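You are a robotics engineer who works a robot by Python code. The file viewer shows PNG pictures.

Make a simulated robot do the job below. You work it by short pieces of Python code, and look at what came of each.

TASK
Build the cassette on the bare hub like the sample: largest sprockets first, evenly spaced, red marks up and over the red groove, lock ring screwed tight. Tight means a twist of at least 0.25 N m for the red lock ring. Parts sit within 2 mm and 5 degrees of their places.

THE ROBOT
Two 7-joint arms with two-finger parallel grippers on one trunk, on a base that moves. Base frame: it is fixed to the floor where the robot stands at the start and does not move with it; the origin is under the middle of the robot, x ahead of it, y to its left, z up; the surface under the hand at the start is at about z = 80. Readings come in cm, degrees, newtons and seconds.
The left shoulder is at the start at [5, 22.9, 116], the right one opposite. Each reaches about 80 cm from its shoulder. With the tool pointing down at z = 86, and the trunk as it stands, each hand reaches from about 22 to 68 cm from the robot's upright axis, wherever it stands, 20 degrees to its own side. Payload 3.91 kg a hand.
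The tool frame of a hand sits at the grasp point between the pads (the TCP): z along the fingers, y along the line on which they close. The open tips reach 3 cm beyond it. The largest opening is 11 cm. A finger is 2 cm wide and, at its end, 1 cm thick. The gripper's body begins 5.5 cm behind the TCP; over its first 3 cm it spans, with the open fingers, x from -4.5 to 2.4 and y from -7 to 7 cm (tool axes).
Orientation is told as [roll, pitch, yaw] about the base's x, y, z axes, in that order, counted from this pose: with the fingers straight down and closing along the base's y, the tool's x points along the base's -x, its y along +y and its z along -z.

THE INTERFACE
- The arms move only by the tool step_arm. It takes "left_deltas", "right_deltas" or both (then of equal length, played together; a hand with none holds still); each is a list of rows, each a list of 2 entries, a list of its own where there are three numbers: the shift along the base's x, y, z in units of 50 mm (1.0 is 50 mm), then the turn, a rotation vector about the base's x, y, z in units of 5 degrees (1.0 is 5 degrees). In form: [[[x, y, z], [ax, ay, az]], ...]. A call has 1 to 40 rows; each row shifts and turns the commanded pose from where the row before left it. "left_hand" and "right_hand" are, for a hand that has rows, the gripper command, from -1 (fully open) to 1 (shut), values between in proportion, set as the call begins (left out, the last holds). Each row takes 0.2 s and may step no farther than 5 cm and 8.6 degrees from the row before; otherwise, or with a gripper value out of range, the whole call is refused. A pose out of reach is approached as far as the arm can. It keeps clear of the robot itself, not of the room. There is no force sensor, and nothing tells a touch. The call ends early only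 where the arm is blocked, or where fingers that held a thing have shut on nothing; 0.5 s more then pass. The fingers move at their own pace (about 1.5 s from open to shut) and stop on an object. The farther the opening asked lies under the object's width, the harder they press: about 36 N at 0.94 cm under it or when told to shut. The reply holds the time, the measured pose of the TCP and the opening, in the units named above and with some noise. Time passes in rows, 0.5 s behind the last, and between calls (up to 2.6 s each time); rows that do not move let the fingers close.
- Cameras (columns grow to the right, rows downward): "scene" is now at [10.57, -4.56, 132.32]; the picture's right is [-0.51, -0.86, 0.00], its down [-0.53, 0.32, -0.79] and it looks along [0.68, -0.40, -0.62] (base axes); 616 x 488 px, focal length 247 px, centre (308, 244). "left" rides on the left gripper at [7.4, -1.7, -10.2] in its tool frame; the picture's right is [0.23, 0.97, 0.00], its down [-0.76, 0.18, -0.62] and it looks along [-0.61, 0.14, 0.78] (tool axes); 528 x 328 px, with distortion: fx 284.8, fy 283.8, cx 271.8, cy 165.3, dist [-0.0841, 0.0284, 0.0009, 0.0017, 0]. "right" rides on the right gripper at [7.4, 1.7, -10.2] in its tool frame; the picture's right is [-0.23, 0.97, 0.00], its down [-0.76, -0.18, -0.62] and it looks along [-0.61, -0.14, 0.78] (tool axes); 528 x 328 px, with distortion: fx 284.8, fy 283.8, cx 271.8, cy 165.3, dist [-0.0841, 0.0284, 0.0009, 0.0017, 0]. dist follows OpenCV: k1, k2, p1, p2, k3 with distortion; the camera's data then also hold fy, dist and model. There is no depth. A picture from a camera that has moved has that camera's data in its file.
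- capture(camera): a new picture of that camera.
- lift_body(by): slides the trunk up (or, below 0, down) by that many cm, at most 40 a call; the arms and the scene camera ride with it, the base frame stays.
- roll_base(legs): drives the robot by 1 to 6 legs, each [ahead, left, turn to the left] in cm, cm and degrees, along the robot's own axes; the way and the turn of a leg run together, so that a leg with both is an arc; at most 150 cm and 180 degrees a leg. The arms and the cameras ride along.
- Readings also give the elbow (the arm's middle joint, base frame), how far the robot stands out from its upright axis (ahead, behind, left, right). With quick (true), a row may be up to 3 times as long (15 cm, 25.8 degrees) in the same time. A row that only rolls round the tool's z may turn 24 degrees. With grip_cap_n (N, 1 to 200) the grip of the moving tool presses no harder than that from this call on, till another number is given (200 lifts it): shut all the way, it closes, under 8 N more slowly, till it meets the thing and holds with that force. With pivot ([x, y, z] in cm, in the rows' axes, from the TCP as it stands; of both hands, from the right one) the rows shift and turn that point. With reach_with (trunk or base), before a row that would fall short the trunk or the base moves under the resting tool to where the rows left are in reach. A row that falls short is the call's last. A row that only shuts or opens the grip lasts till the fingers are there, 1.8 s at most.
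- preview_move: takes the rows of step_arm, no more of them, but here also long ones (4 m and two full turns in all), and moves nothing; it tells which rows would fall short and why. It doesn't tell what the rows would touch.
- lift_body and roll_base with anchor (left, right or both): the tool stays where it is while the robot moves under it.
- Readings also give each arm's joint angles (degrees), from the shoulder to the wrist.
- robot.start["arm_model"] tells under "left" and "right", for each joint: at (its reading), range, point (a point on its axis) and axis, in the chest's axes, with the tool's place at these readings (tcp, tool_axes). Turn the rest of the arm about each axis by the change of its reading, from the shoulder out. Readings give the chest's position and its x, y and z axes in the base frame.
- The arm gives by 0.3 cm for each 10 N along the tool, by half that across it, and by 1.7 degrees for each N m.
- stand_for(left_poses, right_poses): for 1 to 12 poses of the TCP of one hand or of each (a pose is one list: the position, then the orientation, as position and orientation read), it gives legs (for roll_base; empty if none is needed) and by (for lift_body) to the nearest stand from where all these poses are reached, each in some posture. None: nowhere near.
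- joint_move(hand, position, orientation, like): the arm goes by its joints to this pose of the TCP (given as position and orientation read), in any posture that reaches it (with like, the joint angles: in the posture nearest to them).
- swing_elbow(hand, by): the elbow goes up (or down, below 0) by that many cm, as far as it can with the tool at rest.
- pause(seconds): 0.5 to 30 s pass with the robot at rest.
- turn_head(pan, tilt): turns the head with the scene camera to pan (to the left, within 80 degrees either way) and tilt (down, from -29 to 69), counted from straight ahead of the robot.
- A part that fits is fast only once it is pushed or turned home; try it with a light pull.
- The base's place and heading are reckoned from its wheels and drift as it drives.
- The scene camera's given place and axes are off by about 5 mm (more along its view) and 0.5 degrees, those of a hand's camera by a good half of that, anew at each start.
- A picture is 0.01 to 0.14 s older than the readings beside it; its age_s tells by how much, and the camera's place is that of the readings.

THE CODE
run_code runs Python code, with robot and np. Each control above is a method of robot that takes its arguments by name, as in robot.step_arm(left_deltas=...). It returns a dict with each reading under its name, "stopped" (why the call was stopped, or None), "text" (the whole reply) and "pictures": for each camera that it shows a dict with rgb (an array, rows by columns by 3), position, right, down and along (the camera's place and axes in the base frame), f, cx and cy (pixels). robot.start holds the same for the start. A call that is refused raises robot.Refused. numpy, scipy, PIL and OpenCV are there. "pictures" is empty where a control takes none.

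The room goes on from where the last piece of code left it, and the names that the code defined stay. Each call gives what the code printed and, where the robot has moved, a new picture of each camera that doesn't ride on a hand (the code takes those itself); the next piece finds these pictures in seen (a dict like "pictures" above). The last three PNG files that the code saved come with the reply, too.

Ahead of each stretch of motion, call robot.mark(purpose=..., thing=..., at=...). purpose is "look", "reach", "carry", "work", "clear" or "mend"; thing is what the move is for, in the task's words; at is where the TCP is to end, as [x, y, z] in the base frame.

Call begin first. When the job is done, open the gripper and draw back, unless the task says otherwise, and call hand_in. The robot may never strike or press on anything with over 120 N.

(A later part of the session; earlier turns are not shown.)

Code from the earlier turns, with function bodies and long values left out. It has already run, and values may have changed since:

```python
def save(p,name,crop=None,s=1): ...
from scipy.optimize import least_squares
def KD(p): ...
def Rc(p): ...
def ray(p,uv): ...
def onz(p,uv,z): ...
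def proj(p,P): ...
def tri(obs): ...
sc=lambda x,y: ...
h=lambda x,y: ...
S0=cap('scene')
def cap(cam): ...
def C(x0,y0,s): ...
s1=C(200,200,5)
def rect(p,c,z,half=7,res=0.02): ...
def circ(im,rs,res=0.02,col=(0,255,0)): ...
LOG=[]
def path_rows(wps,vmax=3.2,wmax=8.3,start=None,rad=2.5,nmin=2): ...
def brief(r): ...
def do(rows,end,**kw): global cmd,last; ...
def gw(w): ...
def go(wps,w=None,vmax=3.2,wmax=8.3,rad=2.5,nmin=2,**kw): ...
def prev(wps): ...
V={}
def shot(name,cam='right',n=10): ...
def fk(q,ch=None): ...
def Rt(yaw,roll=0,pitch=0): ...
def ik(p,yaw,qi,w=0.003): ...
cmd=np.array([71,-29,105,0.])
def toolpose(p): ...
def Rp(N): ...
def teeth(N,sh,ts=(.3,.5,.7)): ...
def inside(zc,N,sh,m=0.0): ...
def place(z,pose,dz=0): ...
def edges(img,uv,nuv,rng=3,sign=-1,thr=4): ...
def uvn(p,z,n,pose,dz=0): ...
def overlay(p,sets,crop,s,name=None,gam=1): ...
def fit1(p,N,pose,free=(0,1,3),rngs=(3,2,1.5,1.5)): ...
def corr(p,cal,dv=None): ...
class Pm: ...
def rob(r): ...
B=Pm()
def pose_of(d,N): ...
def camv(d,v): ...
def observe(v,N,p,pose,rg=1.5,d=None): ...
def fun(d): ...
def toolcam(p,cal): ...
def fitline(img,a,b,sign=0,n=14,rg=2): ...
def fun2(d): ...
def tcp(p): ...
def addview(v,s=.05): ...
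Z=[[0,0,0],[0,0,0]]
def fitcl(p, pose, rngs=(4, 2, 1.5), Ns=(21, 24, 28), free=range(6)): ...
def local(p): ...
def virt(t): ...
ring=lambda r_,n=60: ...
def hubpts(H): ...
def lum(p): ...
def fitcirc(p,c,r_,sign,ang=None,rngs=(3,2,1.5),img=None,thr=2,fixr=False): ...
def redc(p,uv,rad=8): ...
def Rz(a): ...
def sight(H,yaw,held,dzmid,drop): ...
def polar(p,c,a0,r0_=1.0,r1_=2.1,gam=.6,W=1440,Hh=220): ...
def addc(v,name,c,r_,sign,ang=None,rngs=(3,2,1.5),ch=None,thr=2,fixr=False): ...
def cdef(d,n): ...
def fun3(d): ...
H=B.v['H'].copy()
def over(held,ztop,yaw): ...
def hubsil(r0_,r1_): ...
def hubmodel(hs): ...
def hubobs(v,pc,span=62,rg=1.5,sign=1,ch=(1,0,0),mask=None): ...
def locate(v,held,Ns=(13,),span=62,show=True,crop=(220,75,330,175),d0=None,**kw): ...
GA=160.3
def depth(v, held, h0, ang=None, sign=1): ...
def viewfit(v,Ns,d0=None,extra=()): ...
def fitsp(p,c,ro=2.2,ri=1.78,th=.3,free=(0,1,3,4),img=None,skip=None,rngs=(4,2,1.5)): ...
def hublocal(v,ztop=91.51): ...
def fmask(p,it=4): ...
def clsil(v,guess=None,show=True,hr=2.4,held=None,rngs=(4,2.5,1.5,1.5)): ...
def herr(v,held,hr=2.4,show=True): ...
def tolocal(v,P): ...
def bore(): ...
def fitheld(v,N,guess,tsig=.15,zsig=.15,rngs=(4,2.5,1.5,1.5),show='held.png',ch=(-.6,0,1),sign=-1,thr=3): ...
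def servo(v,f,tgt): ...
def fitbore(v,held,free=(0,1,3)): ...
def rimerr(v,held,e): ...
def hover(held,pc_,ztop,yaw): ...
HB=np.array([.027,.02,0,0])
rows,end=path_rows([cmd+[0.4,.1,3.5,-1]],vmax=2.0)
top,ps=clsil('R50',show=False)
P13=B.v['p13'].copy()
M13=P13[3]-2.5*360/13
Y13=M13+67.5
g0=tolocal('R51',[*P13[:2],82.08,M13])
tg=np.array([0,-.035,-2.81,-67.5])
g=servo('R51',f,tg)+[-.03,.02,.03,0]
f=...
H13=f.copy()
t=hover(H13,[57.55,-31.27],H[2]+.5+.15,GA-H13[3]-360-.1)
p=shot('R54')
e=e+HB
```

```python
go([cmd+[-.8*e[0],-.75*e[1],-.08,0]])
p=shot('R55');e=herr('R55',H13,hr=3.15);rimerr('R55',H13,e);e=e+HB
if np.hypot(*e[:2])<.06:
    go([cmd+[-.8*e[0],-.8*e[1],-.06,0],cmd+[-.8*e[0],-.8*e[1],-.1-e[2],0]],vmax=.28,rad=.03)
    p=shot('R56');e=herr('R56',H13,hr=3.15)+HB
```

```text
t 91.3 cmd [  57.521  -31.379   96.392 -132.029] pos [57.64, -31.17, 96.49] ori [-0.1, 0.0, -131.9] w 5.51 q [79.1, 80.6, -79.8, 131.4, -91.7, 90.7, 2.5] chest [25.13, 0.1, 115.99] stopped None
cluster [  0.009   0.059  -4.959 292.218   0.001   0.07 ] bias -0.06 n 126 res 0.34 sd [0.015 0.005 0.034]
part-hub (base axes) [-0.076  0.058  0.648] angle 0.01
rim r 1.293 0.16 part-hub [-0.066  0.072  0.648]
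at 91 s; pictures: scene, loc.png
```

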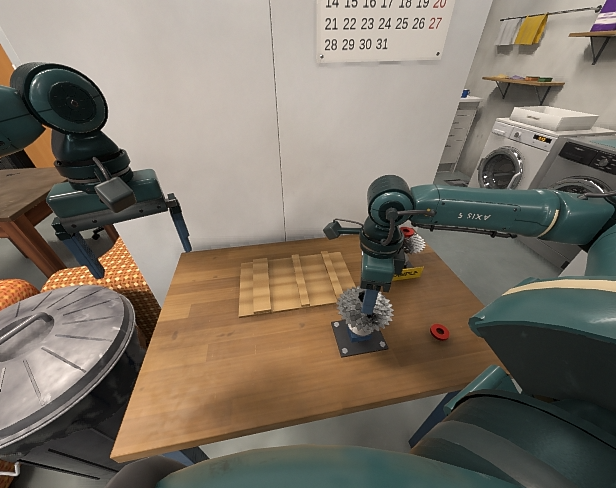

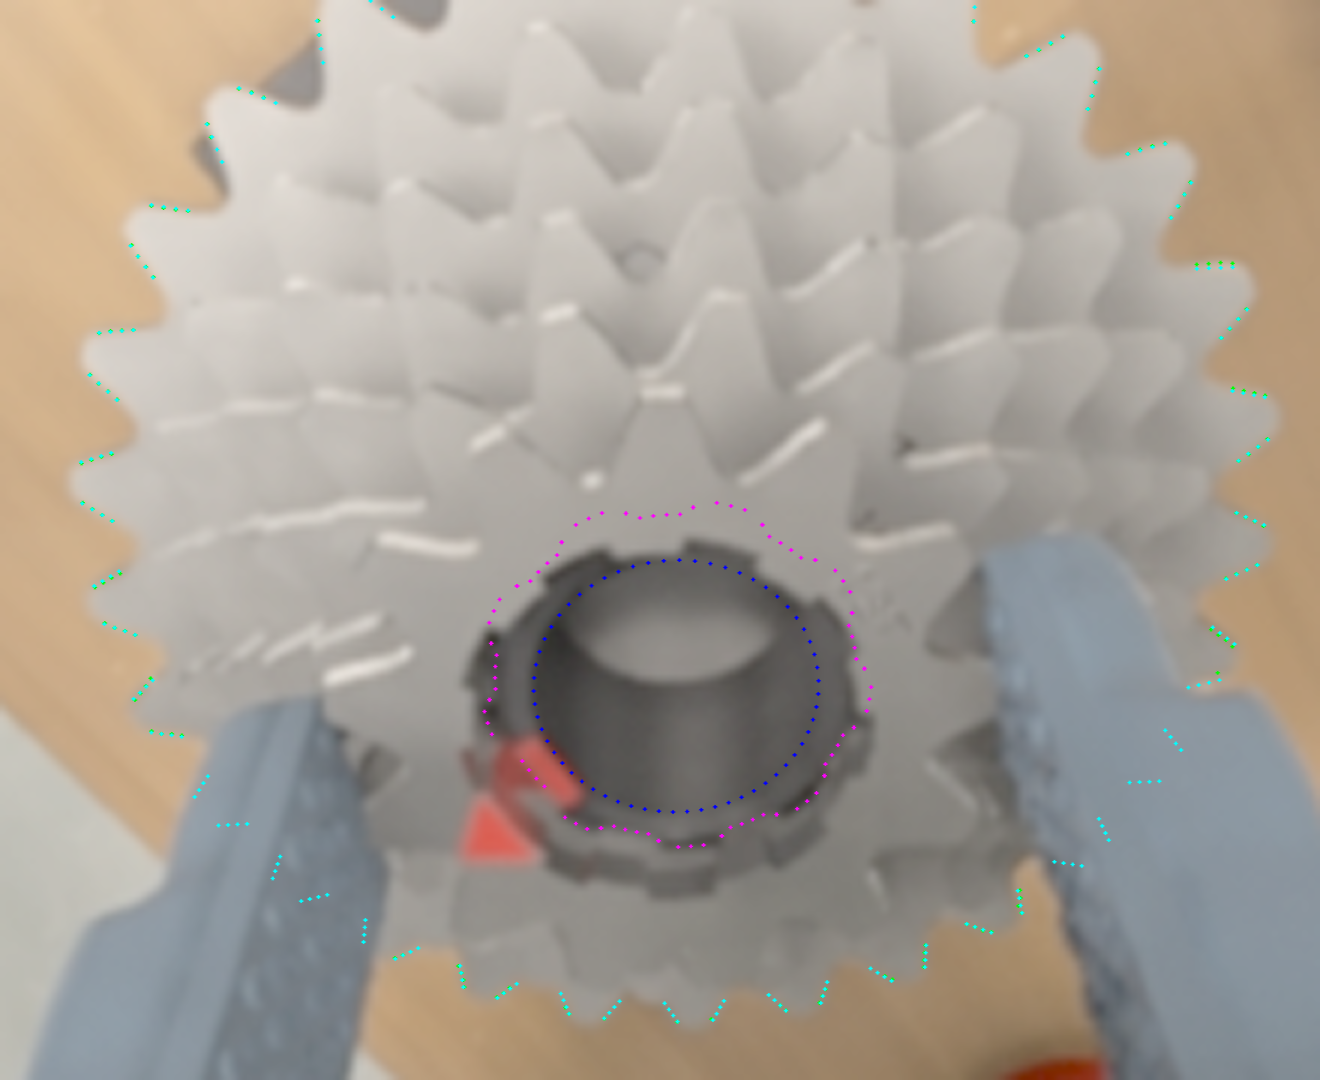

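```python
go([cmd+[.035,-.04,-.23,0]])
p=shot('R56');e=herr('R56',H13,hr=3.15);rimerr('R56',H13,e);e=e+HB
if np.hypot(*e[:2])<.06:
    go([cmd+[-.8*e[0],-.8*e[1],-.06,0],cmd+[-.8*e[0],-.8*e[1],-.1-e[2],0]],vmax=.28,rad=.03)
    p=shot('R57');e=herr('R57',H13,hr=3.15)+HB
```

```text
t 91.9 cmd [  57.556  -31.419   96.162 -132.029] pos [57.69, -31.17, 96.14] ori [-0.1, 0.0, -131.9] w 5.51 q [78.8, 80.6, -80.0, 131.3, -92.1, 90.4, 2.5] chest [25.13, 0.1, 115.99] stopped None
cluster [  0.023   0.056  -4.726 292.192   0.023   0.09 ] bias -0.04 n 132 res 0.28 sd [0.015 0.005 0.033]
part-hub (base axes) [-0.064  0.067  0.414] angle 0.04
rim r 1.293 0.13 part-hub [-0.059  0.08   0.414]
at 92 s; pictures: scene, loc.png
```

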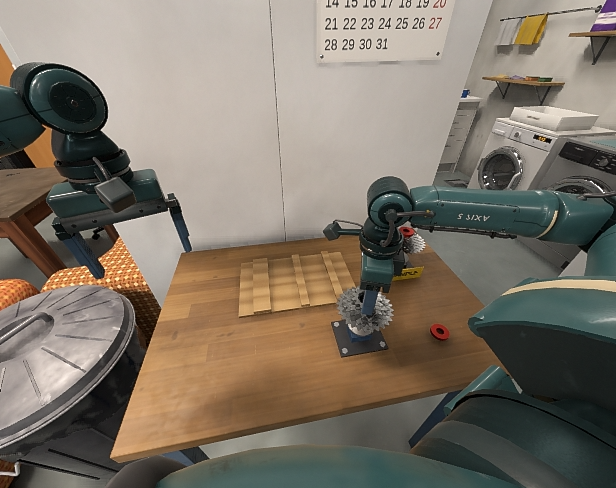

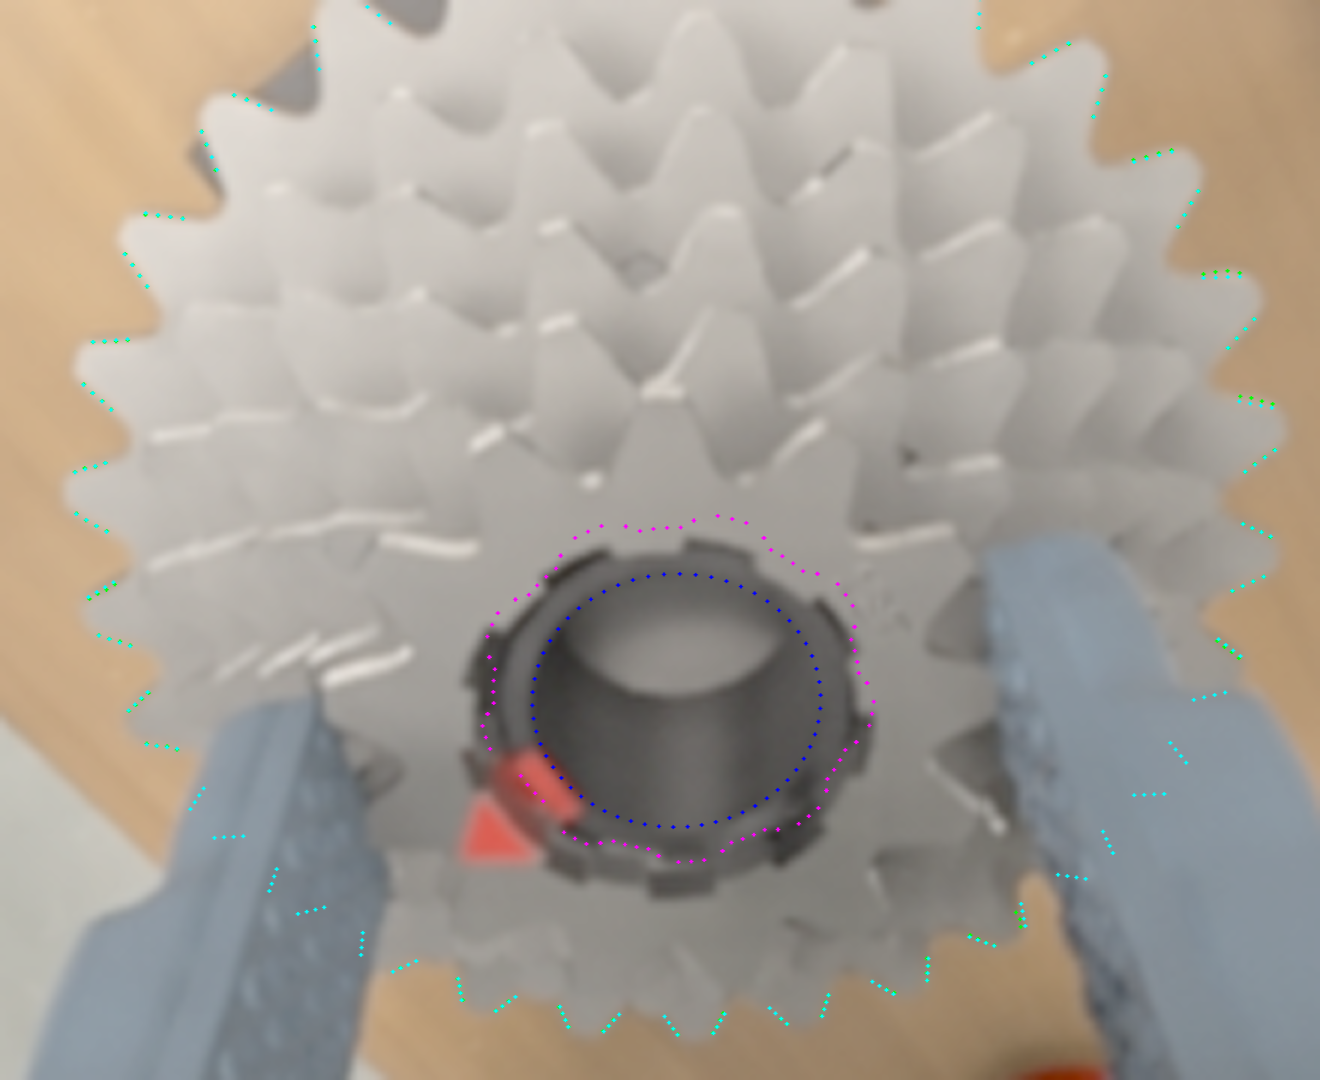

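```python
go([cmd+[.045,-.09,-.03,0]])
p=shot('R57');e=herr('R57',H13,hr=3.15);rimerr('R57',H13,e);e=e+HB
if np.hypot(*e[:2])<.065:
    go([cmd+[-.8*e[0],-.8*e[1],-.06,0],cmd+[-.8*e[0],-.8*e[1],-.1-e[2],0]],vmax=.28,rad=.03)
    p=shot('R58');e=herr('R58',H13,hr=3.15)+HB
```

```text
t 92.5 cmd [  57.601  -31.509   96.132 -132.029] pos [57.66, -31.29, 96.07] ori [-0.1, 0.1, -131.9] w 5.51 q [78.7, 80.8, -80.1, 131.3, -92.2, 90.2, 2.3] chest [25.14, 0.11, 115.99] stopped None
cluster [ -0.033  -0.006  -4.654 292.219   0.005   0.08 ] bias -0.02 n 137 res 0.26 sd [0.014 0.005 0.032]
part-hub (base axes) [-0.056 -0.016  0.342] angle 0.01
rim r 1.284 0.1 part-hub [-0.04   0.002  0.342]
t 93.4 cmd [  57.625  -31.512   95.689 -132.029] pos [57.69, -31.39, 95.87] ori [-0.2, 0.1, -131.9] w 5.51 q [78.3, 80.8, -80.3, 131.0, -92.4, 89.7, 1.9] chest [25.11, 0.14, 115.99] stopped None
cluster [ -0.025  -0.058  -4.361 292.16    0.11    0.075] bias 0.0 n 136 res 0.35 sd [0.014 0.005 0.031]
part-hub (base axes) [-0.01  -0.047  0.05 ] angle 0.07
at 93 s; pictures: scene, loc.png
```

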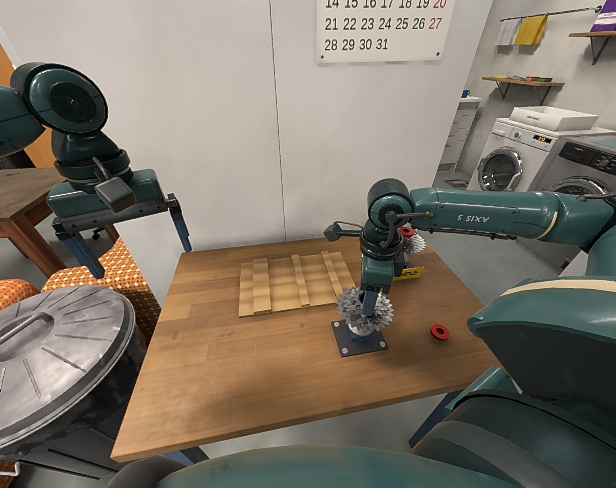

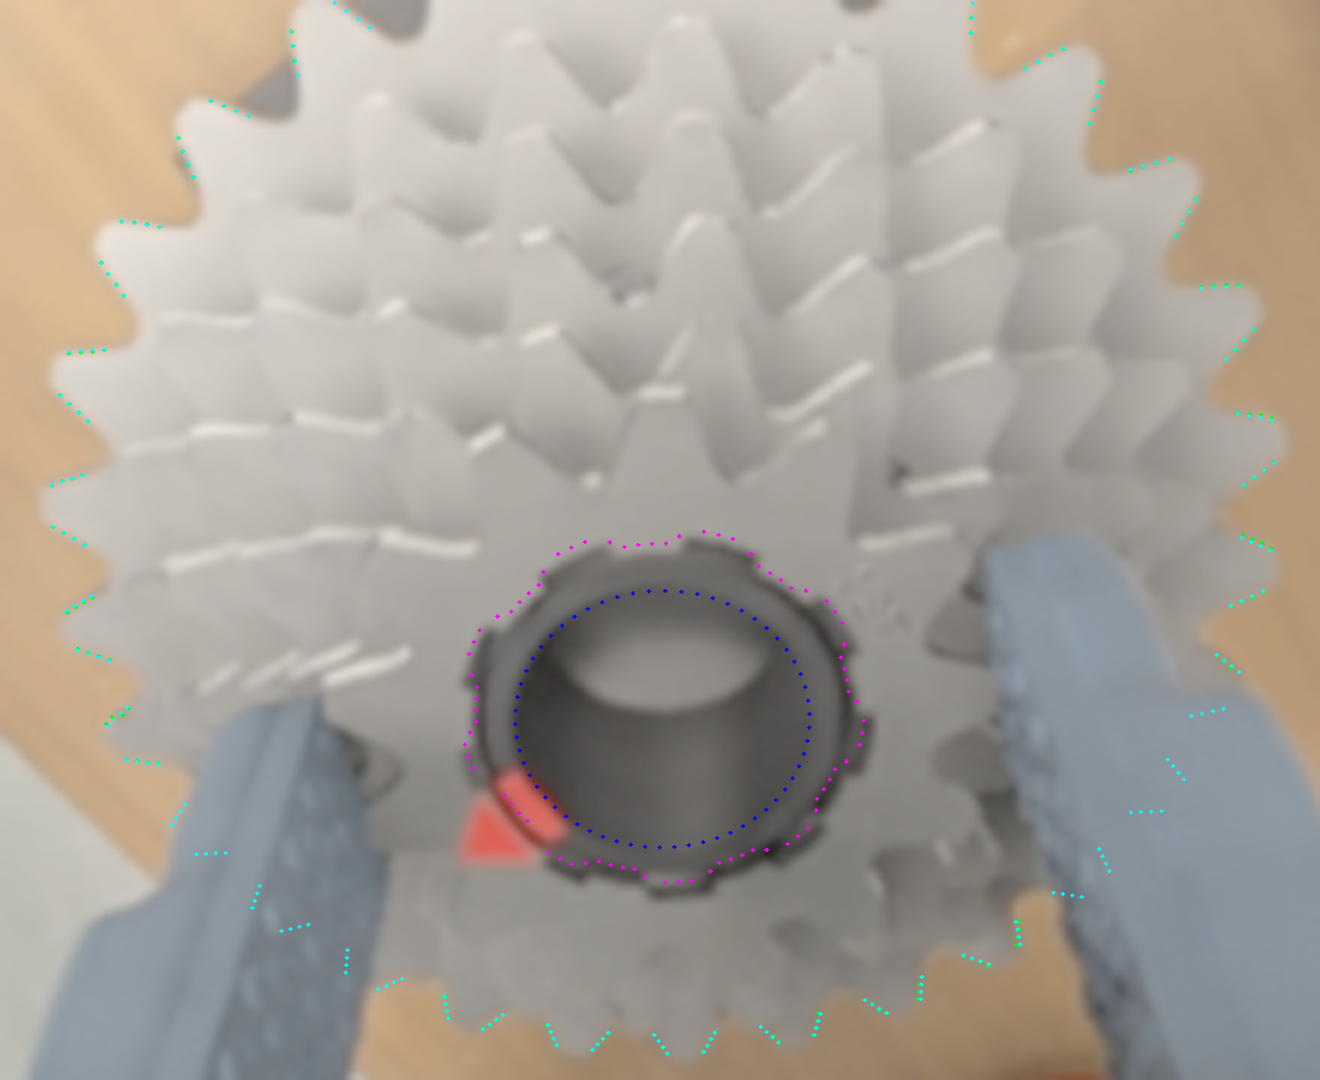

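```python
robot.mark(purpose="clear",thing="13T sprocket",at=[57.4,-31.9,99])
rows,end=path_rows([cmd+[-.2,-.4,3.3,8]],vmax=2.0,start=cmd+[0,0,.15,0])
do([[[0,0,.01],[0,0,0]],[[0,0,.02],[0,0,0]]]+rows,end,right_hand=gw(6.8))
p=shot('R59');top,ps=clsil('R59',show=False);f=fitbore('R59',ps+[0,0,1.5,0,0,0]);print(f-ps);save(p,'a.png',(160,0,390,160),5)
LK=B.v['lock'][:3].copy()
prev([[50,-45.4,96.5,-62],[48.55,-48,87,-45],[48.55,-48,83.8,-45],[48.55,-48,88,-45],[53,-40,99,0],[57.8,-31.3,99,30],[57.8,-31.3,96.3,30],[57.8,-31.3,96.3,-130],[57.8,-31.3,96.3,-290]])
```

```text
t 95.6 cmd [  57.425  -31.912   98.989 -124.029] pos [57.38, -31.73, 99.01] ori [-0.1, 0.1, -124.0] w 6.78 q [81.5, 81.9, -76.6, 131.1, -87.5, 94.3, -6.8] chest [25.13, 0.1, 115.99] stopped None
cluster [ -0.568  -0.169  -7.642 284.307   0.076   0.091] bias 0.04 n 152 res 0.33 sd [0.015 0.006 0.042]
bore R59 [ -0.548  -0.154  -6.142 284.163   0.076   0.091] -0.14 58
[ 0.021  0.016  1.5   -0.144  0.     0.   ]
every row is in reach
at 96 s; pictures: scene, a.png
```

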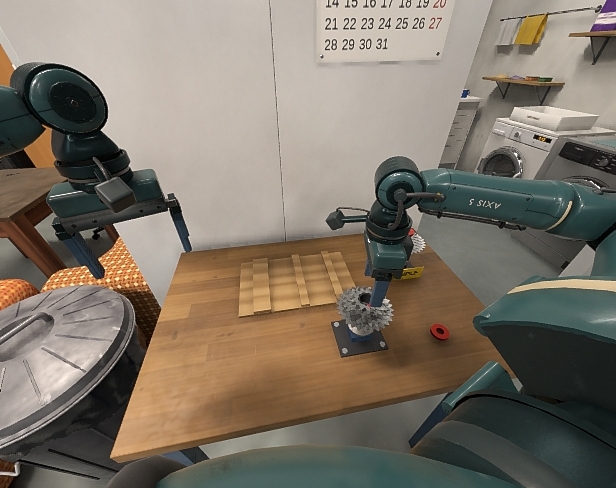

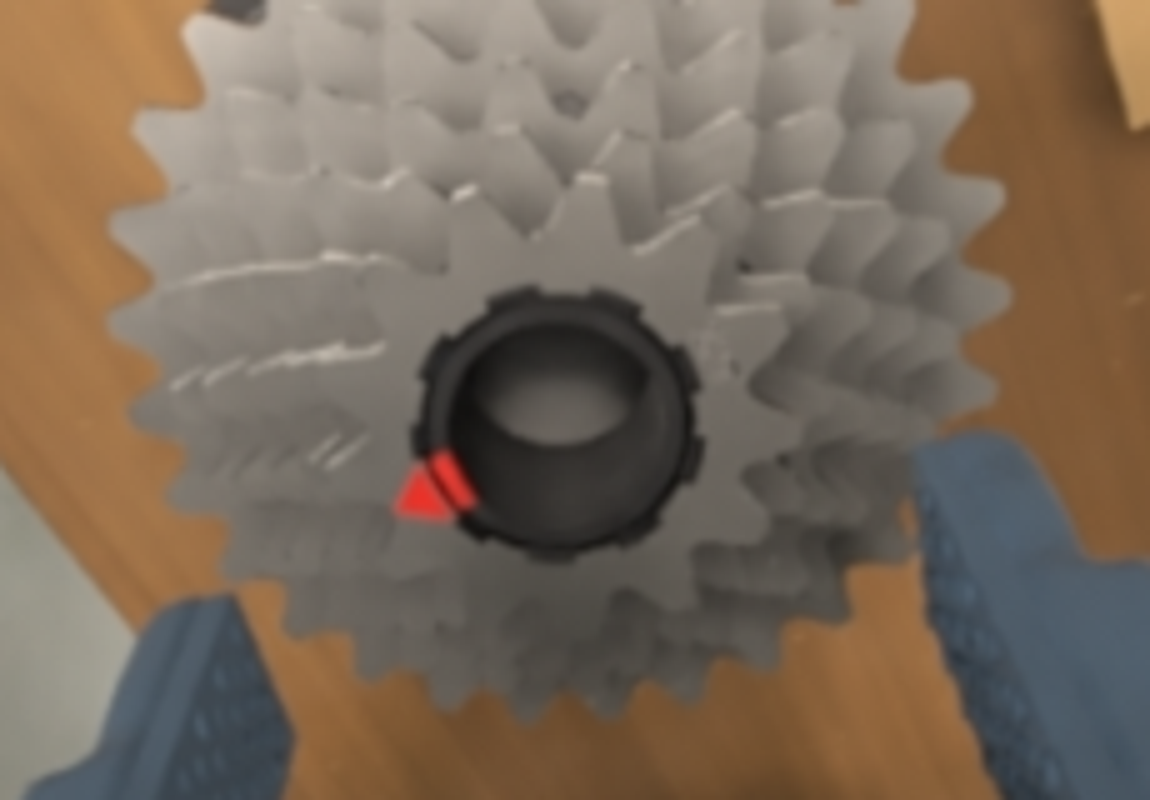

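```python
robot.mark(purpose="reach",thing="red lock ring",at=[48.55,-48,83.8])
go([[50,-45.4,96.5,-62],[48.5,-48,86.6,-45]],w=5.8,rad=4)
p=shot('R60');print(tcp(p),tcp(p)[0]-cmd);g0=tolocal('R60',[*LK,0]);print(g0)
lc=local(p)
a=overlay(p,[proj(lc,place(ring(2.0),g0))],(225,55,325,155),8,gam=.6)
b=overlay(V['R28'],[],(10,0,110,100),8,gam=.6)
save(np.hstack([a,b]),'a.png')
s=shot('S60','scene');save(np.hstack([overlay(V['R19'],[],(220,175,270,225),14,gam=.5),overlay(V['S8'],[],(422,314,457,349),20,gam=.6)]),'b.png')
```

```text
t 98.7 cmd [ 48.5 -48.   86.6 -45. ] pos [48.63, -47.8, 86.85] ori [-0.1, 0.0, -45.0] w 5.83 q [75.4, 110.1, -100.7, 122.7, -99.3, 67.0, -121.1] chest [25.12, 0.1, 116.01] stopped None
(array([ 48.594, -47.914,  86.859, -44.936]), array([-0.116, -0.042])) [0.094 0.086 0.259 0.064]
[ 0.026 -0.003 -5.871 44.936  0.     0.   ]
at 99 s; pictures: scene, a.png, b.png
```

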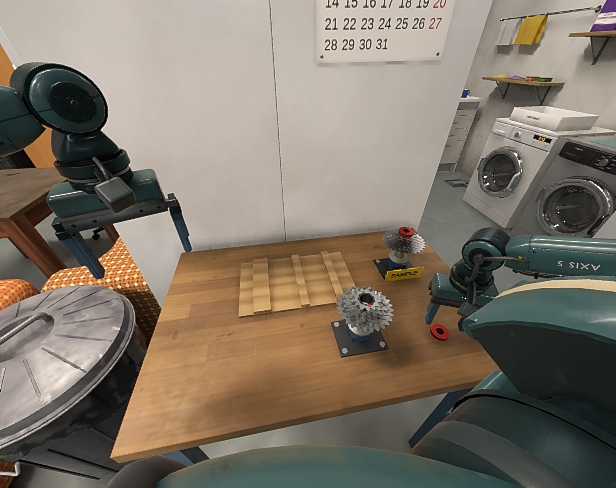

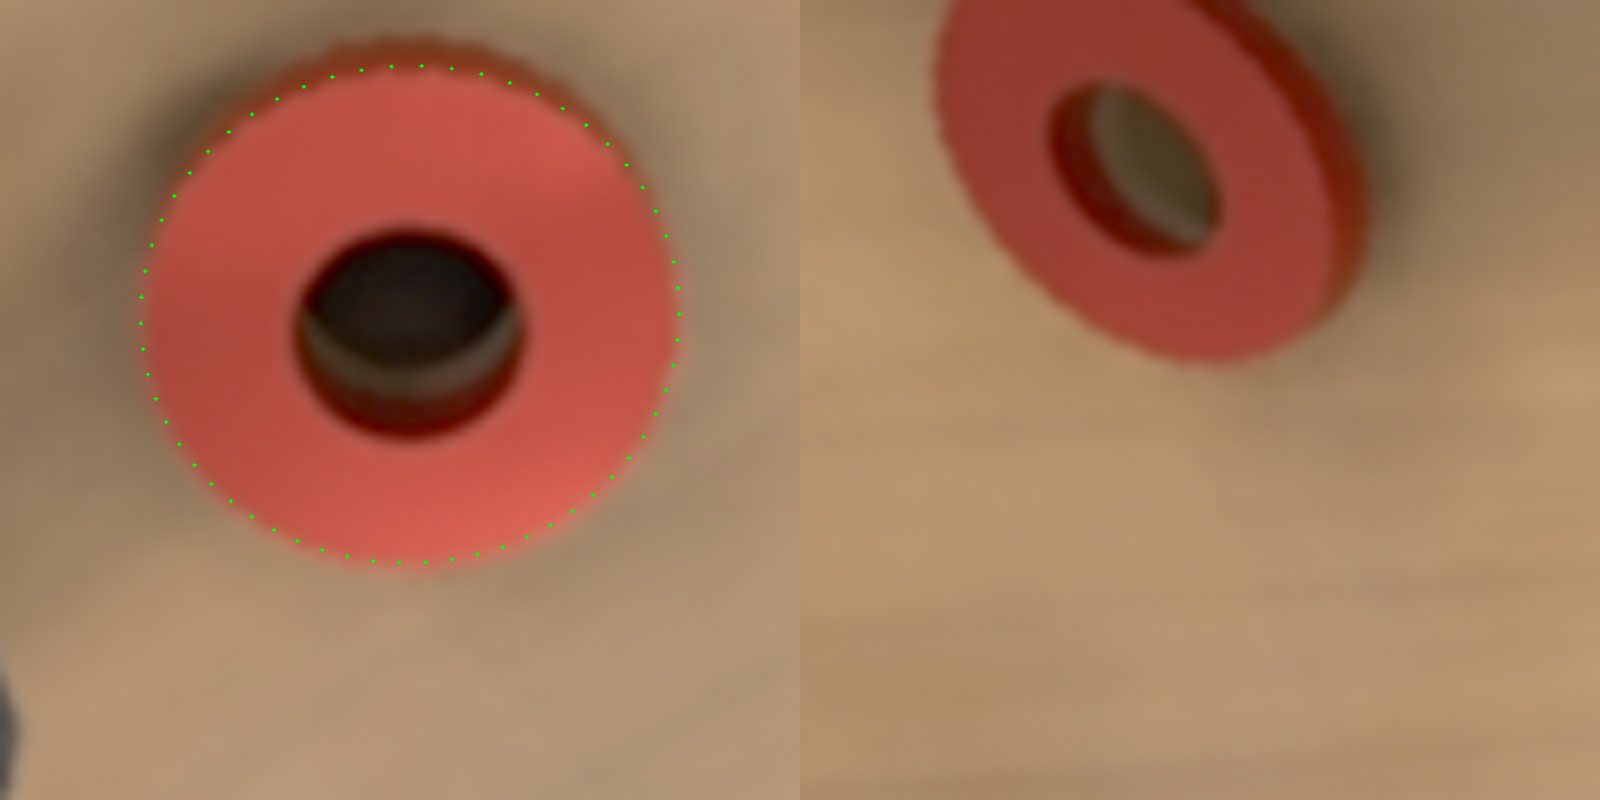

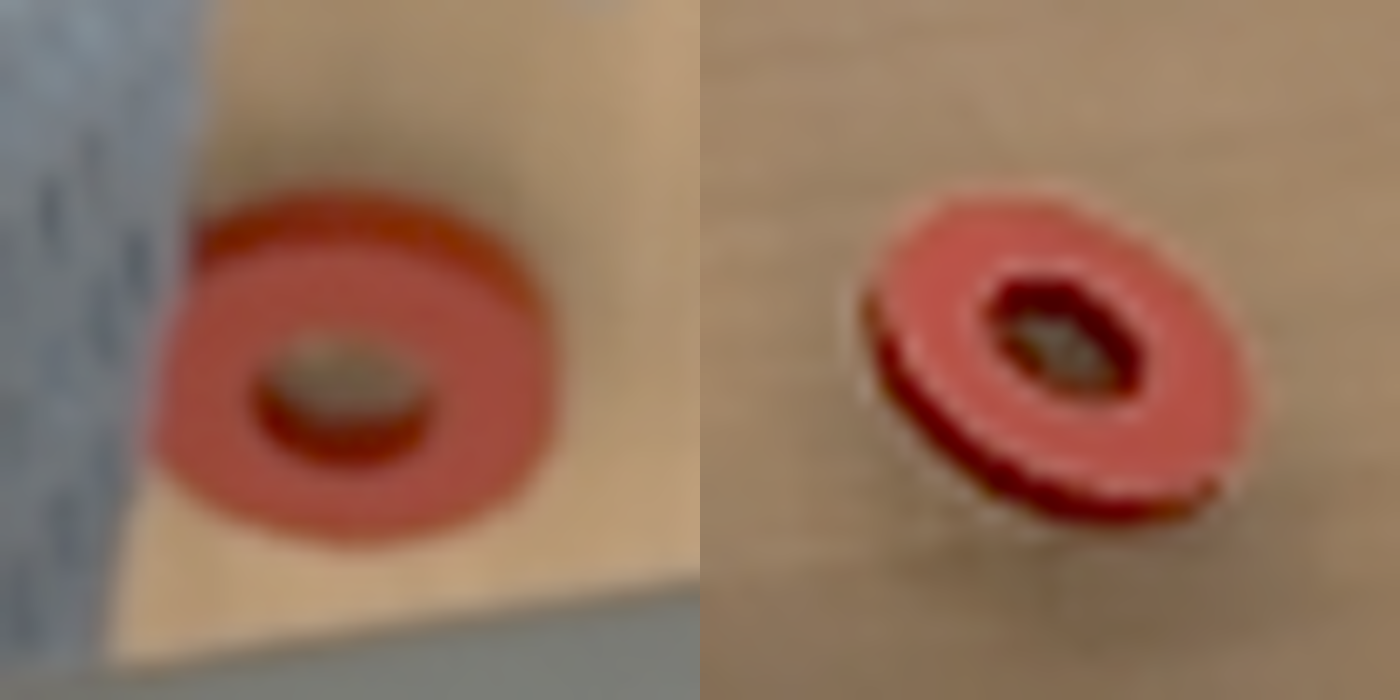

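```python
def fitlock(v,c,z=None):
    P=V[v];lc=local(P);a=P['f32'];c=np.array(c[:3],float)
    o=fitcirc(lc,c,2.0,-1,np.arange(-110,90,4),img=a[...,0]-a[...,1],rngs=(4,2,1.5))
    i=fitcirc(lc,o[0],.85,1,img=a[...,0],rngs=(3,2,1.5))
    return o,i
o,i=fitlock('R60',g0);print(o[:3],i[:3])
k8=C(225,55,8)
for uv,r_ in((k8(408,400),i[1]),(k8(408,368),i[1]),(k8(408,37),o[1])):
    print(least_squares(lambda z:np.linalg.norm(onz(lc,uv,g0[2]+z[0])[:2]-i[0][:2])-r_,[-.6]).x)
# sample's ring height
pc=camv(B.v,'R1');S1c=camv(B.v,'S1')
print(tri([(S1c,s1(1029,152)),(pc,C(125,40,8)(370,636)),(corr(S0,B.v['calS']),sc(901,89))]))
```

```text
(array([ 0.077, -0.013, -5.871]), np.float64(2.0007211596025325), np.float64(0.06)) (array([ 0.08 , -0.016, -5.871]), np.float64(0.8706600723324484), np.float64(0.03))
[-0.717]
[-1.293]
[-0.791]
(array([ 70.406, -56.173,  93.696]), [array([0.2, 0.1]), array([-0.5,  0.1]), array([-0.3,  0. ])])
at 99 s; pictures: none, as the robot has not moved
```

```python
tg=np.array([0,-.035,-2.74,0]);g=servo('R60',[*i[0],0],tg)+[0,0,.04,0]
go([g],vmax=1.1)
p=shot('R61');print(tcp(p),tcp(p)[0]-cmd);g0=tolocal('R61',[*LK,0]);print(g0)
o,i=fitlock('R61',tg);print(o[:3],i[:3])
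cz=local(p)['position'][2];print('z from size',cz-(cz-tg[2])*2.0007/o[1],cz-(cz-tg[2])*.8707/i[1])
print([fk(np.array(l[1]['right_joint angles']))[0] for l in LOG[-2:]])
save(p,'a.png',(180,50,380,190),6)
```

```text
t 100.2 cmd [ 48.57  -48.043  83.509 -45.   ] pos [48.61, -47.93, 83.64] ori [-0.1, 0.0, -45.0] w 5.83 q [72.8, 106.9, -104.7, 120.0, -102.1, 60.8, -119.5] chest [25.13, 0.1, 116.0] stopped None
(array([ 48.677, -47.982,  83.666, -44.854]), array([-0.078,  0.047])) [0.107 0.061 0.157 0.146]
[-0.08  -0.013 -2.678 44.854  0.     0.   ]
(array([ 0.07,  0.  , -2.74]), np.float64(2.029044049338165), np.float64(0.07)) (array([ 0.073, -0.001, -2.74 ]), np.float64(0.8804291235012623), np.float64(0.07))
z from size -2.563809912003075 -2.600623238604207
[array([ 48.524, -47.973,  86.796]), array([ 48.576, -48.056,  83.615])]
at 100 s; pictures: scene, a.png
```

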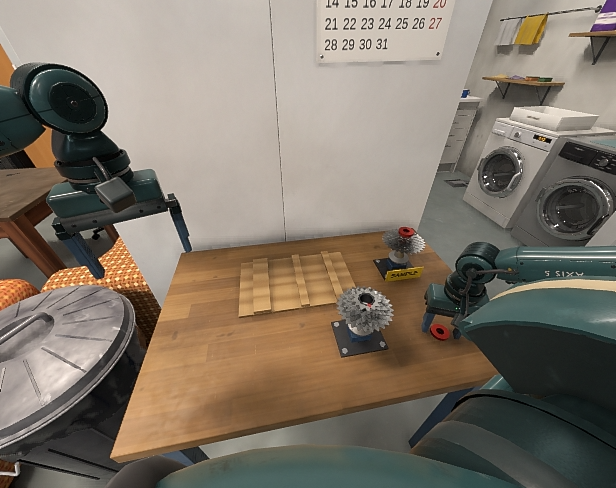

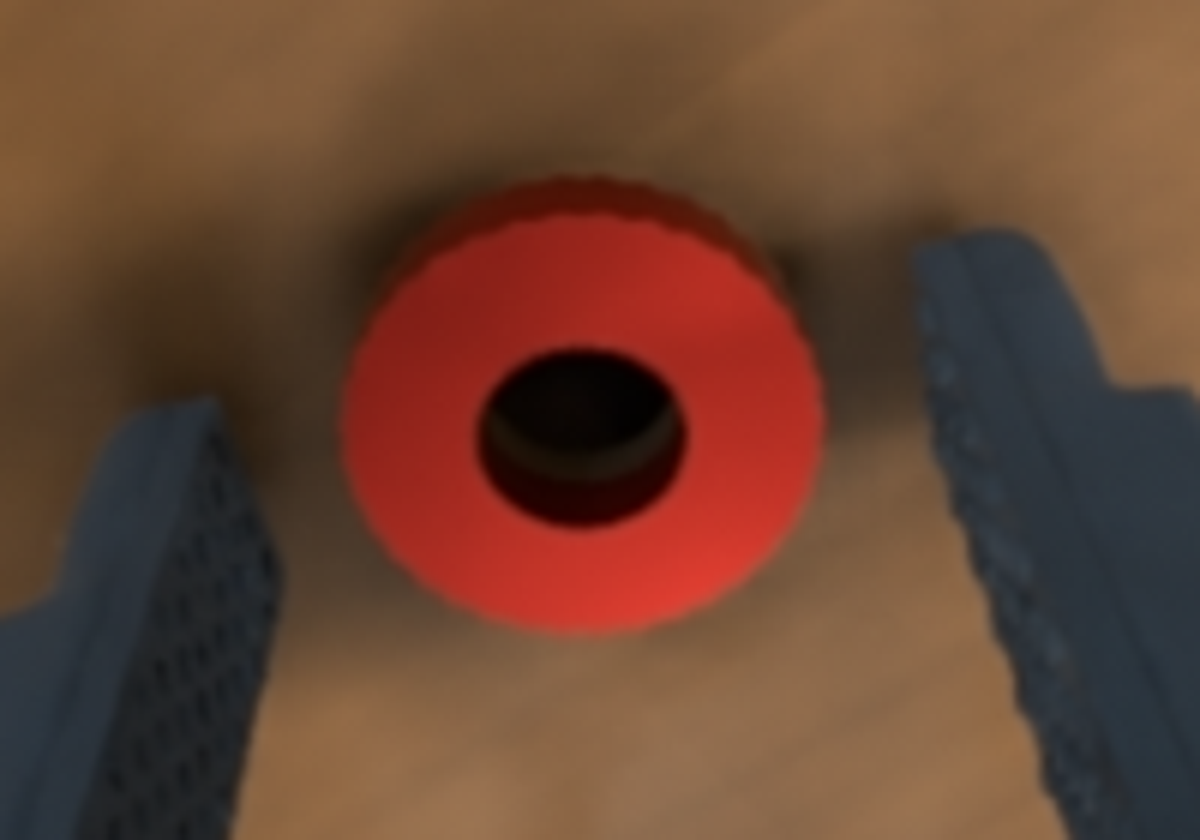

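```python
cfix=np.array([.17,-.1,0])
def worldcam(v):
    pc=corr(V[v],B.v['calR']);t=tcp(V[v])[0];rd=(np.array(V[v]['read']['right_position'])-t[:3])*.4
    pc['position']=pc['position']+rd-(Rz(t[3])@cfix-cfix);return pc
obs=[]
for v,pc in [('R0',camv(B.v,'R0')),('R7',camv(B.v,'R7')),('S8',corr(V['S8'],B.v['calS']))]+[(v,worldcam(v)) for v in('R19','R28','R33','R41','R60','R61')]:
    img=V[v]['f32'][...,0]
    try: f=fitcirc(pc,[48.6,-47.9,81.15],1.98,-1,img=img-V[v]['f32'][...,1],rngs=(3,2,1.5))
    except Exception as ex: print(v,ex);continue
    print(v,f[:3],len(f[3]));obs.append((pc,proj(pc,f[0])[0]))
print(tri(obs))
lc=local(V['R61']);k6=C(180,50,6)
for zt in(-2.4,-2.6):
    o,i=fitlock('R61',[-.1,0,zt]);print(zt,o[:2],i[:2])
    for uv,r_ in((k6(582,483),i[1]),(k6(582,453),i[1]),(k6(582,178),o[1]),(k6(582,214),o[1])):
        print(least_squares(lambda z:np.linalg.norm(onz(lc,uv,zt+z[0])[:2]-i[0][:2])-r_,[-.6]).x)
```

```text
R0 (array([ 48.552, -47.908,  81.15 ]), np.float64(1.9874619161526943), np.float64(0.07)) 72
R7 (array([ 48.697, -47.767,  81.15 ]), np.float64(1.955087409488359), np.float64(0.13)) 68
S8 (array([ 48.518, -47.814,  81.15 ]), np.float64(1.9900244310338653), np.float64(0.07)) 72
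R19 (array([ 48.749, -47.839,  81.15 ]), np.float64(1.9350313776675492), np.float64(0.13)) 59
R28 (array([ 48.664, -47.884,  81.15 ]), np.float64(1.9720916057208489), np.float64(0.08)) 54
R33 (array([ 48.707, -47.764,  81.15 ]), np.float64(1.9677775513019762), np.float64(0.09)) 62
R41 (array([ 48.654, -47.717,  81.15 ]), np.float64(1.9613643020274598), np.float64(0.12)) 72
R60 (array([ 48.719, -47.78 ,  81.15 ]), np.float64(1.9872987383923755), np.float64(0.07)) 72
R61 (array([ 48.739, -47.804,  81.15 ]), np.float64(1.9938481290322208), np.float64(0.06)) 72
(array([ 48.666, -47.882,  81.044]), [array([0.4, 0.3]), array([0.2, 0.1]), array([-0.5, -0.4]), array([-0.4, -0.2]), array([ 0.8, -0.3]), array([-0.6, -0.2]), array([-0.1,  0.7]), array([-1.7,  0.1]), array([-2.1, -0.6])])
-2.4 (array([-0.124,  0.04 , -2.4  ]), np.float64(1.97434775397952)) (array([-0.122,  0.039, -2.4  ]), np.float64(0.8566956025068094))
[-0.74]
[-1.261]
[-0.743]
[-0.026]
-2.6 (array([-0.01 ,  0.017, -2.6  ]), np.float64(2.0065218667669806)) (array([-0.007,  0.015, -2.6  ]), np.float64(0.8706565021345253))
[-0.752]
[-1.282]
[-0.755]
[-0.026]
at 100 s; pictures: none, as the robot has not moved
```

```python
go([cmd+[0,0,.24,0]],nmin=1)
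do([Z],cmd,right_hand=gw(2.8))
p=shot('R62');print(tcp(p),tcp(p)[0]-cmd)
def lockpose(v,c):
    o,i=fitlock(v,c);lc=local(V[v]);P=lc['position'];s_=.65*1.997/o[1]+.35*.8665/i[1]
    c=P+(i[0]-P)*s_;print('ring',c,'r',round(o[1]*s_,3),round(i[1]*s_,3),o[2],i[2]);return c
HL=np.r_[lockpose('R62',[0,0,-2.72]),0]
save(p,'a.png',(180,50,380,190),6)
```

```text
t 100.7 cmd [ 48.57  -48.043  83.749 -45.   ] pos [48.42, -47.85, 83.79] ori [-0.1, 0.1, -45.0] w 5.83 q [72.9, 107.0, -104.4, 120.1, -102.0, 61.1, -119.5] chest [25.12, 0.1, 116.0] stopped None
t 101.5 cmd [ 48.57  -48.043  83.749 -45.   ] pos [48.43, -47.85, 83.8] ori [-0.1, 0.1, -45.0] w 3.87 q [72.9, 107.0, -104.4, 120.2, -102.0, 61.1, -119.5] chest [25.13, 0.1, 116.0] stopped None
(array([ 48.601, -47.909,  83.794, -44.971]), array([-0.082,  0.141])) [0.031 0.134 0.045 0.029]
ring [-0.043 -0.037 -2.719] r 1.998 0.866 0.08 0.06
at 102 s; pictures: scene, a.png
```

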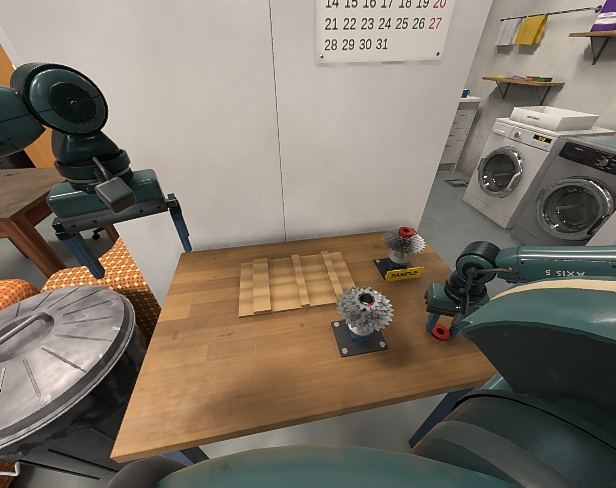

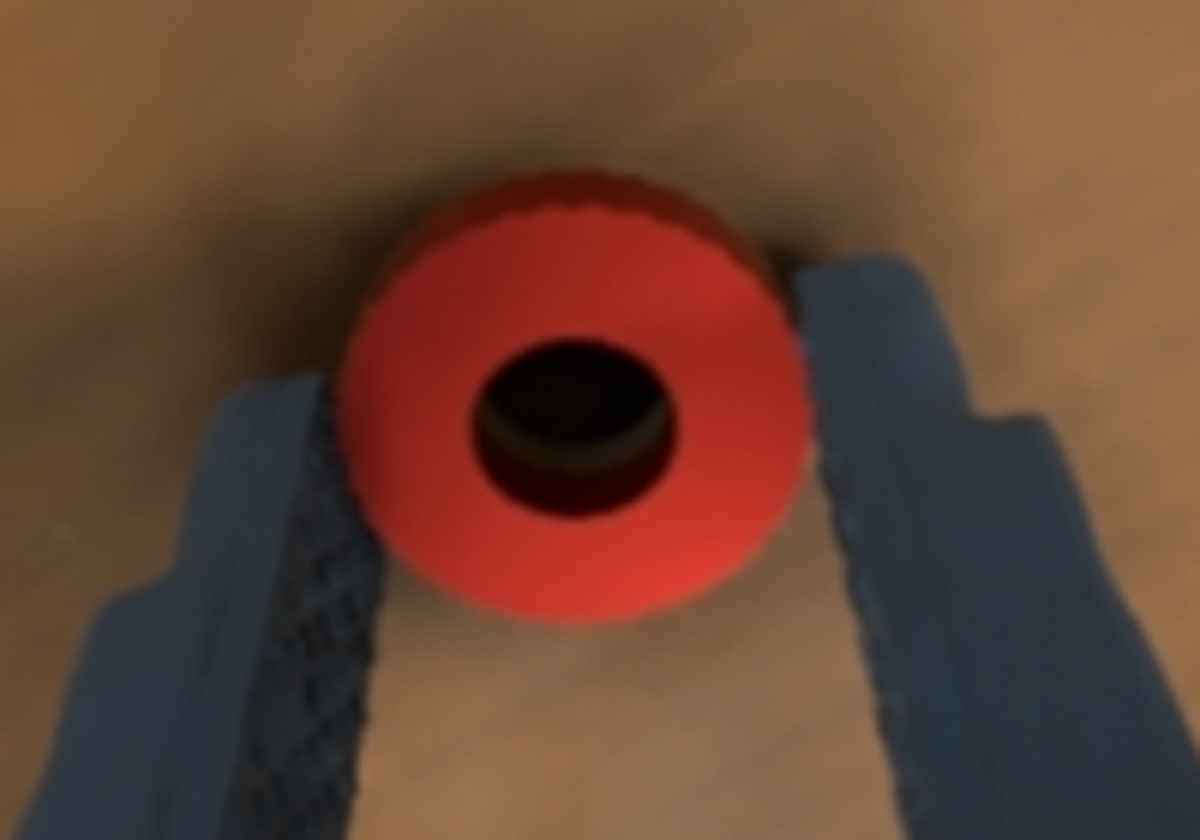

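```python
import io,contextlib
A_=[];b_=[];b2=[]
for v in ['R14','R15','R19','R20','R21','R22','R23','R24','R28','R29','R30','R31','R32','R33','R34','R38','R39','R40','R41','R42','R46','R47','R48','R49','R50','R54','R55','R56','R57','R58','R59']:
    with contextlib.redirect_stdout(io.StringIO()): top,ps=clsil(v,show=False)
    t=tcp(V[v])[0];P=.5*(t[:2]+np.array(V[v]['read']['right_position'][:2]));R=Rz(t[3])[:2,:2]
    A_.append(np.c_[np.eye(2),R]);b_.append(P+R@top[:2]);b2.append(V[v]['cmd'][:2]+R@top[:2])
A_=np.vstack(A_)
for bb in(b_,b2):
    x=np.linalg.lstsq(A_,np.concatenate(bb),rcond=None)[0];print(x,np.std(A_@x-np.concatenate(bb)))
HC=x[:2]-HB[:2];CAX=x[2:]
def onaxis(held,yaw): return HC-(Rz(yaw)[:2,:2]@(held[:2]-CAX))
robot.mark(purpose="carry",thing="red lock ring onto the hub",at=[57.9,-31.2,97])
t=np.r_[onaxis(HL,30),H[2]+1.25+.2-HL[2],30];print(t)
go([cmd+[.1,.3,6,0],[51.5,-42.5,99.8,0],t+[0,0,2.4,0],t],vmax=2.8,rad=3)
p=shot('R63');print(tcp(p),tcp(p)[0]-cmd);lockpose('R63',HL)
e=herr('R63',HL,hr=2.3)+HB
```

```text
[ 57.773 -31.147   0.176  -0.049] 0.038468671879401506
[ 57.672 -31.229   0.165  -0.027] 0.08673865764486104
[ 57.82  -31.136  97.169  30.   ]
t 105.0 cmd [ 57.82  -31.136  97.169  30.   ] pos [57.56, -30.9, 97.16] ori [0.2, -0.4, 30.1] w 3.87 q [78.8, 80.2, -77.9, 131.5, -90.6, 91.7, -159.1] chest [25.13, 0.11, 116.0] stopped None
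(array([ 57.6  , -30.82 ,  97.089,  30.109]), array([ 0.303, -0.212])) [-0.22   0.316 -0.081  0.109]
ring [-0.04  -0.038 -2.731] r 2.001 0.863 0.2 0.06
cluster [  0.092  -0.347  -5.673 130.131  -0.204   0.259] bias -0.0 n 146 res 0.32 sd [0.015 0.005 0.036]
part-hub (base axes) [-0.275  0.192  1.464] angle -130.13
at 105 s; pictures: scene, loc.png
```

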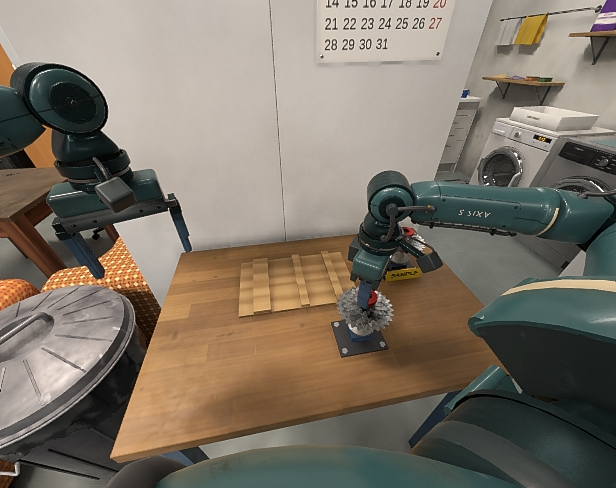

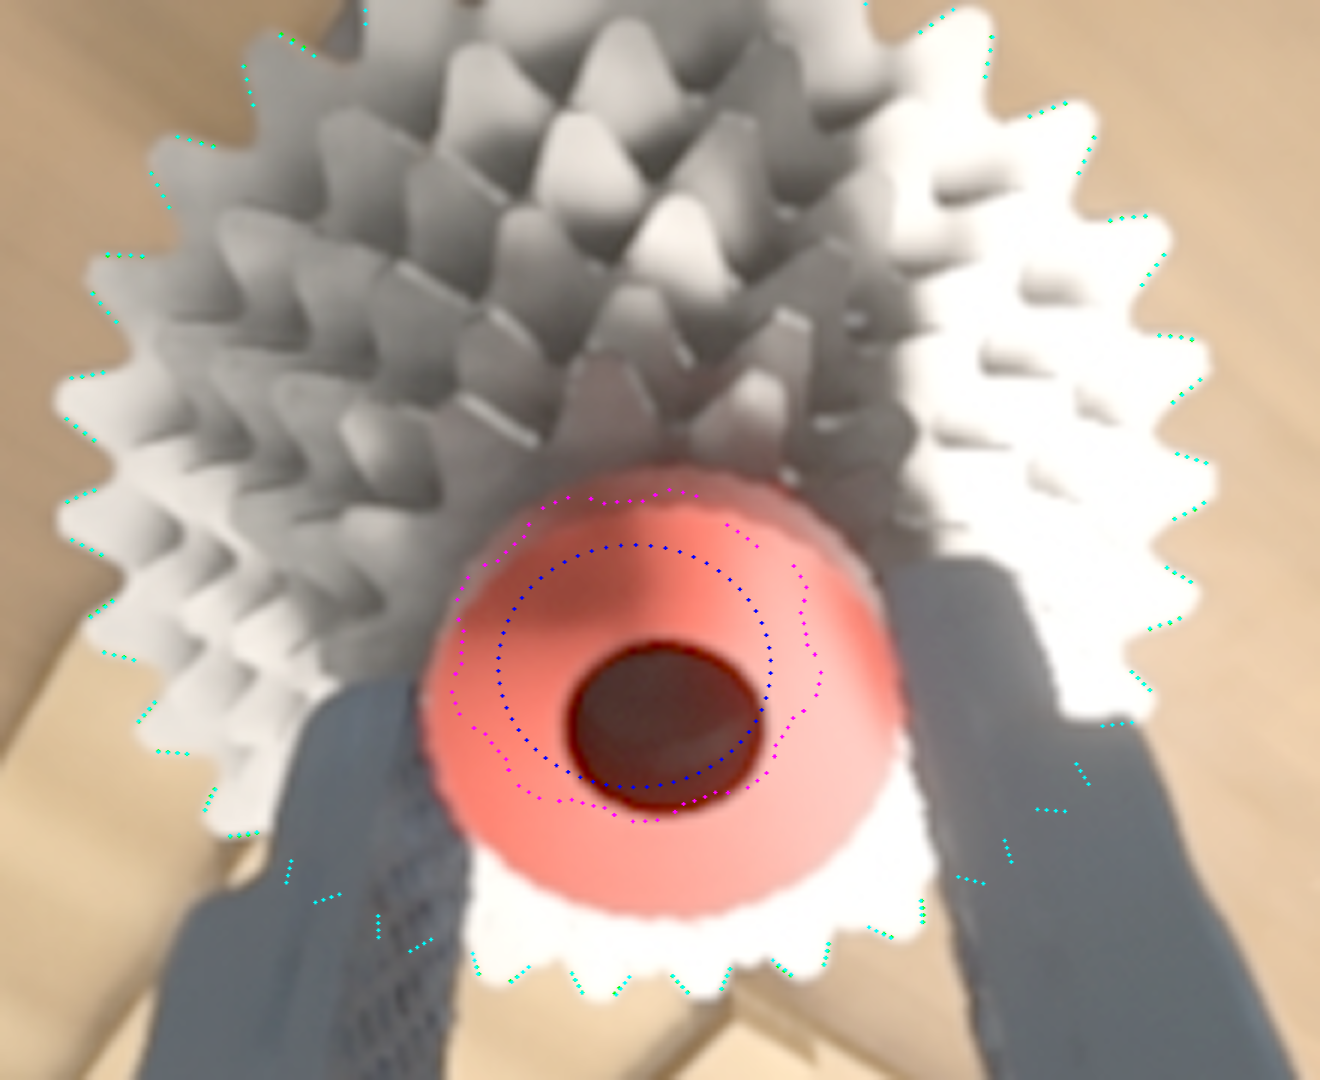

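```python
go([cmd+[-.4*e[0],-.55*e[1],-.12,0]],nmin=3)
p=shot('R64');print(tcp(p),tcp(p)[0]-cmd)
e=herr('R64',HL,hr=2.3)+HB;print(e)
```

```text
t 105.9 cmd [ 57.92  -31.253  97.049  30.   ] pos [57.94, -31.0, 96.95] ori [0.2, -0.3, 30.1] w 3.87 q [78.7, 80.1, -77.9, 131.0, -90.7, 91.7, -159.5] chest [25.13, 0.1, 116.0] stopped None
(array([ 57.939, -30.967,  97.143,  30.085]), array([ 0.284, -0.316])) [0.019 0.286 0.093 0.085]
cluster [ -0.007  -0.096  -5.625 130.2    -0.219   0.277] bias 0.03 n 141 res 0.31 sd [0.015 0.005 0.036]
part-hub (base axes) [-0.064  0.024  1.416] angle -130.2
[  -0.037    0.044    1.416 -130.2  ]
at 106 s; pictures: scene, loc.png
```

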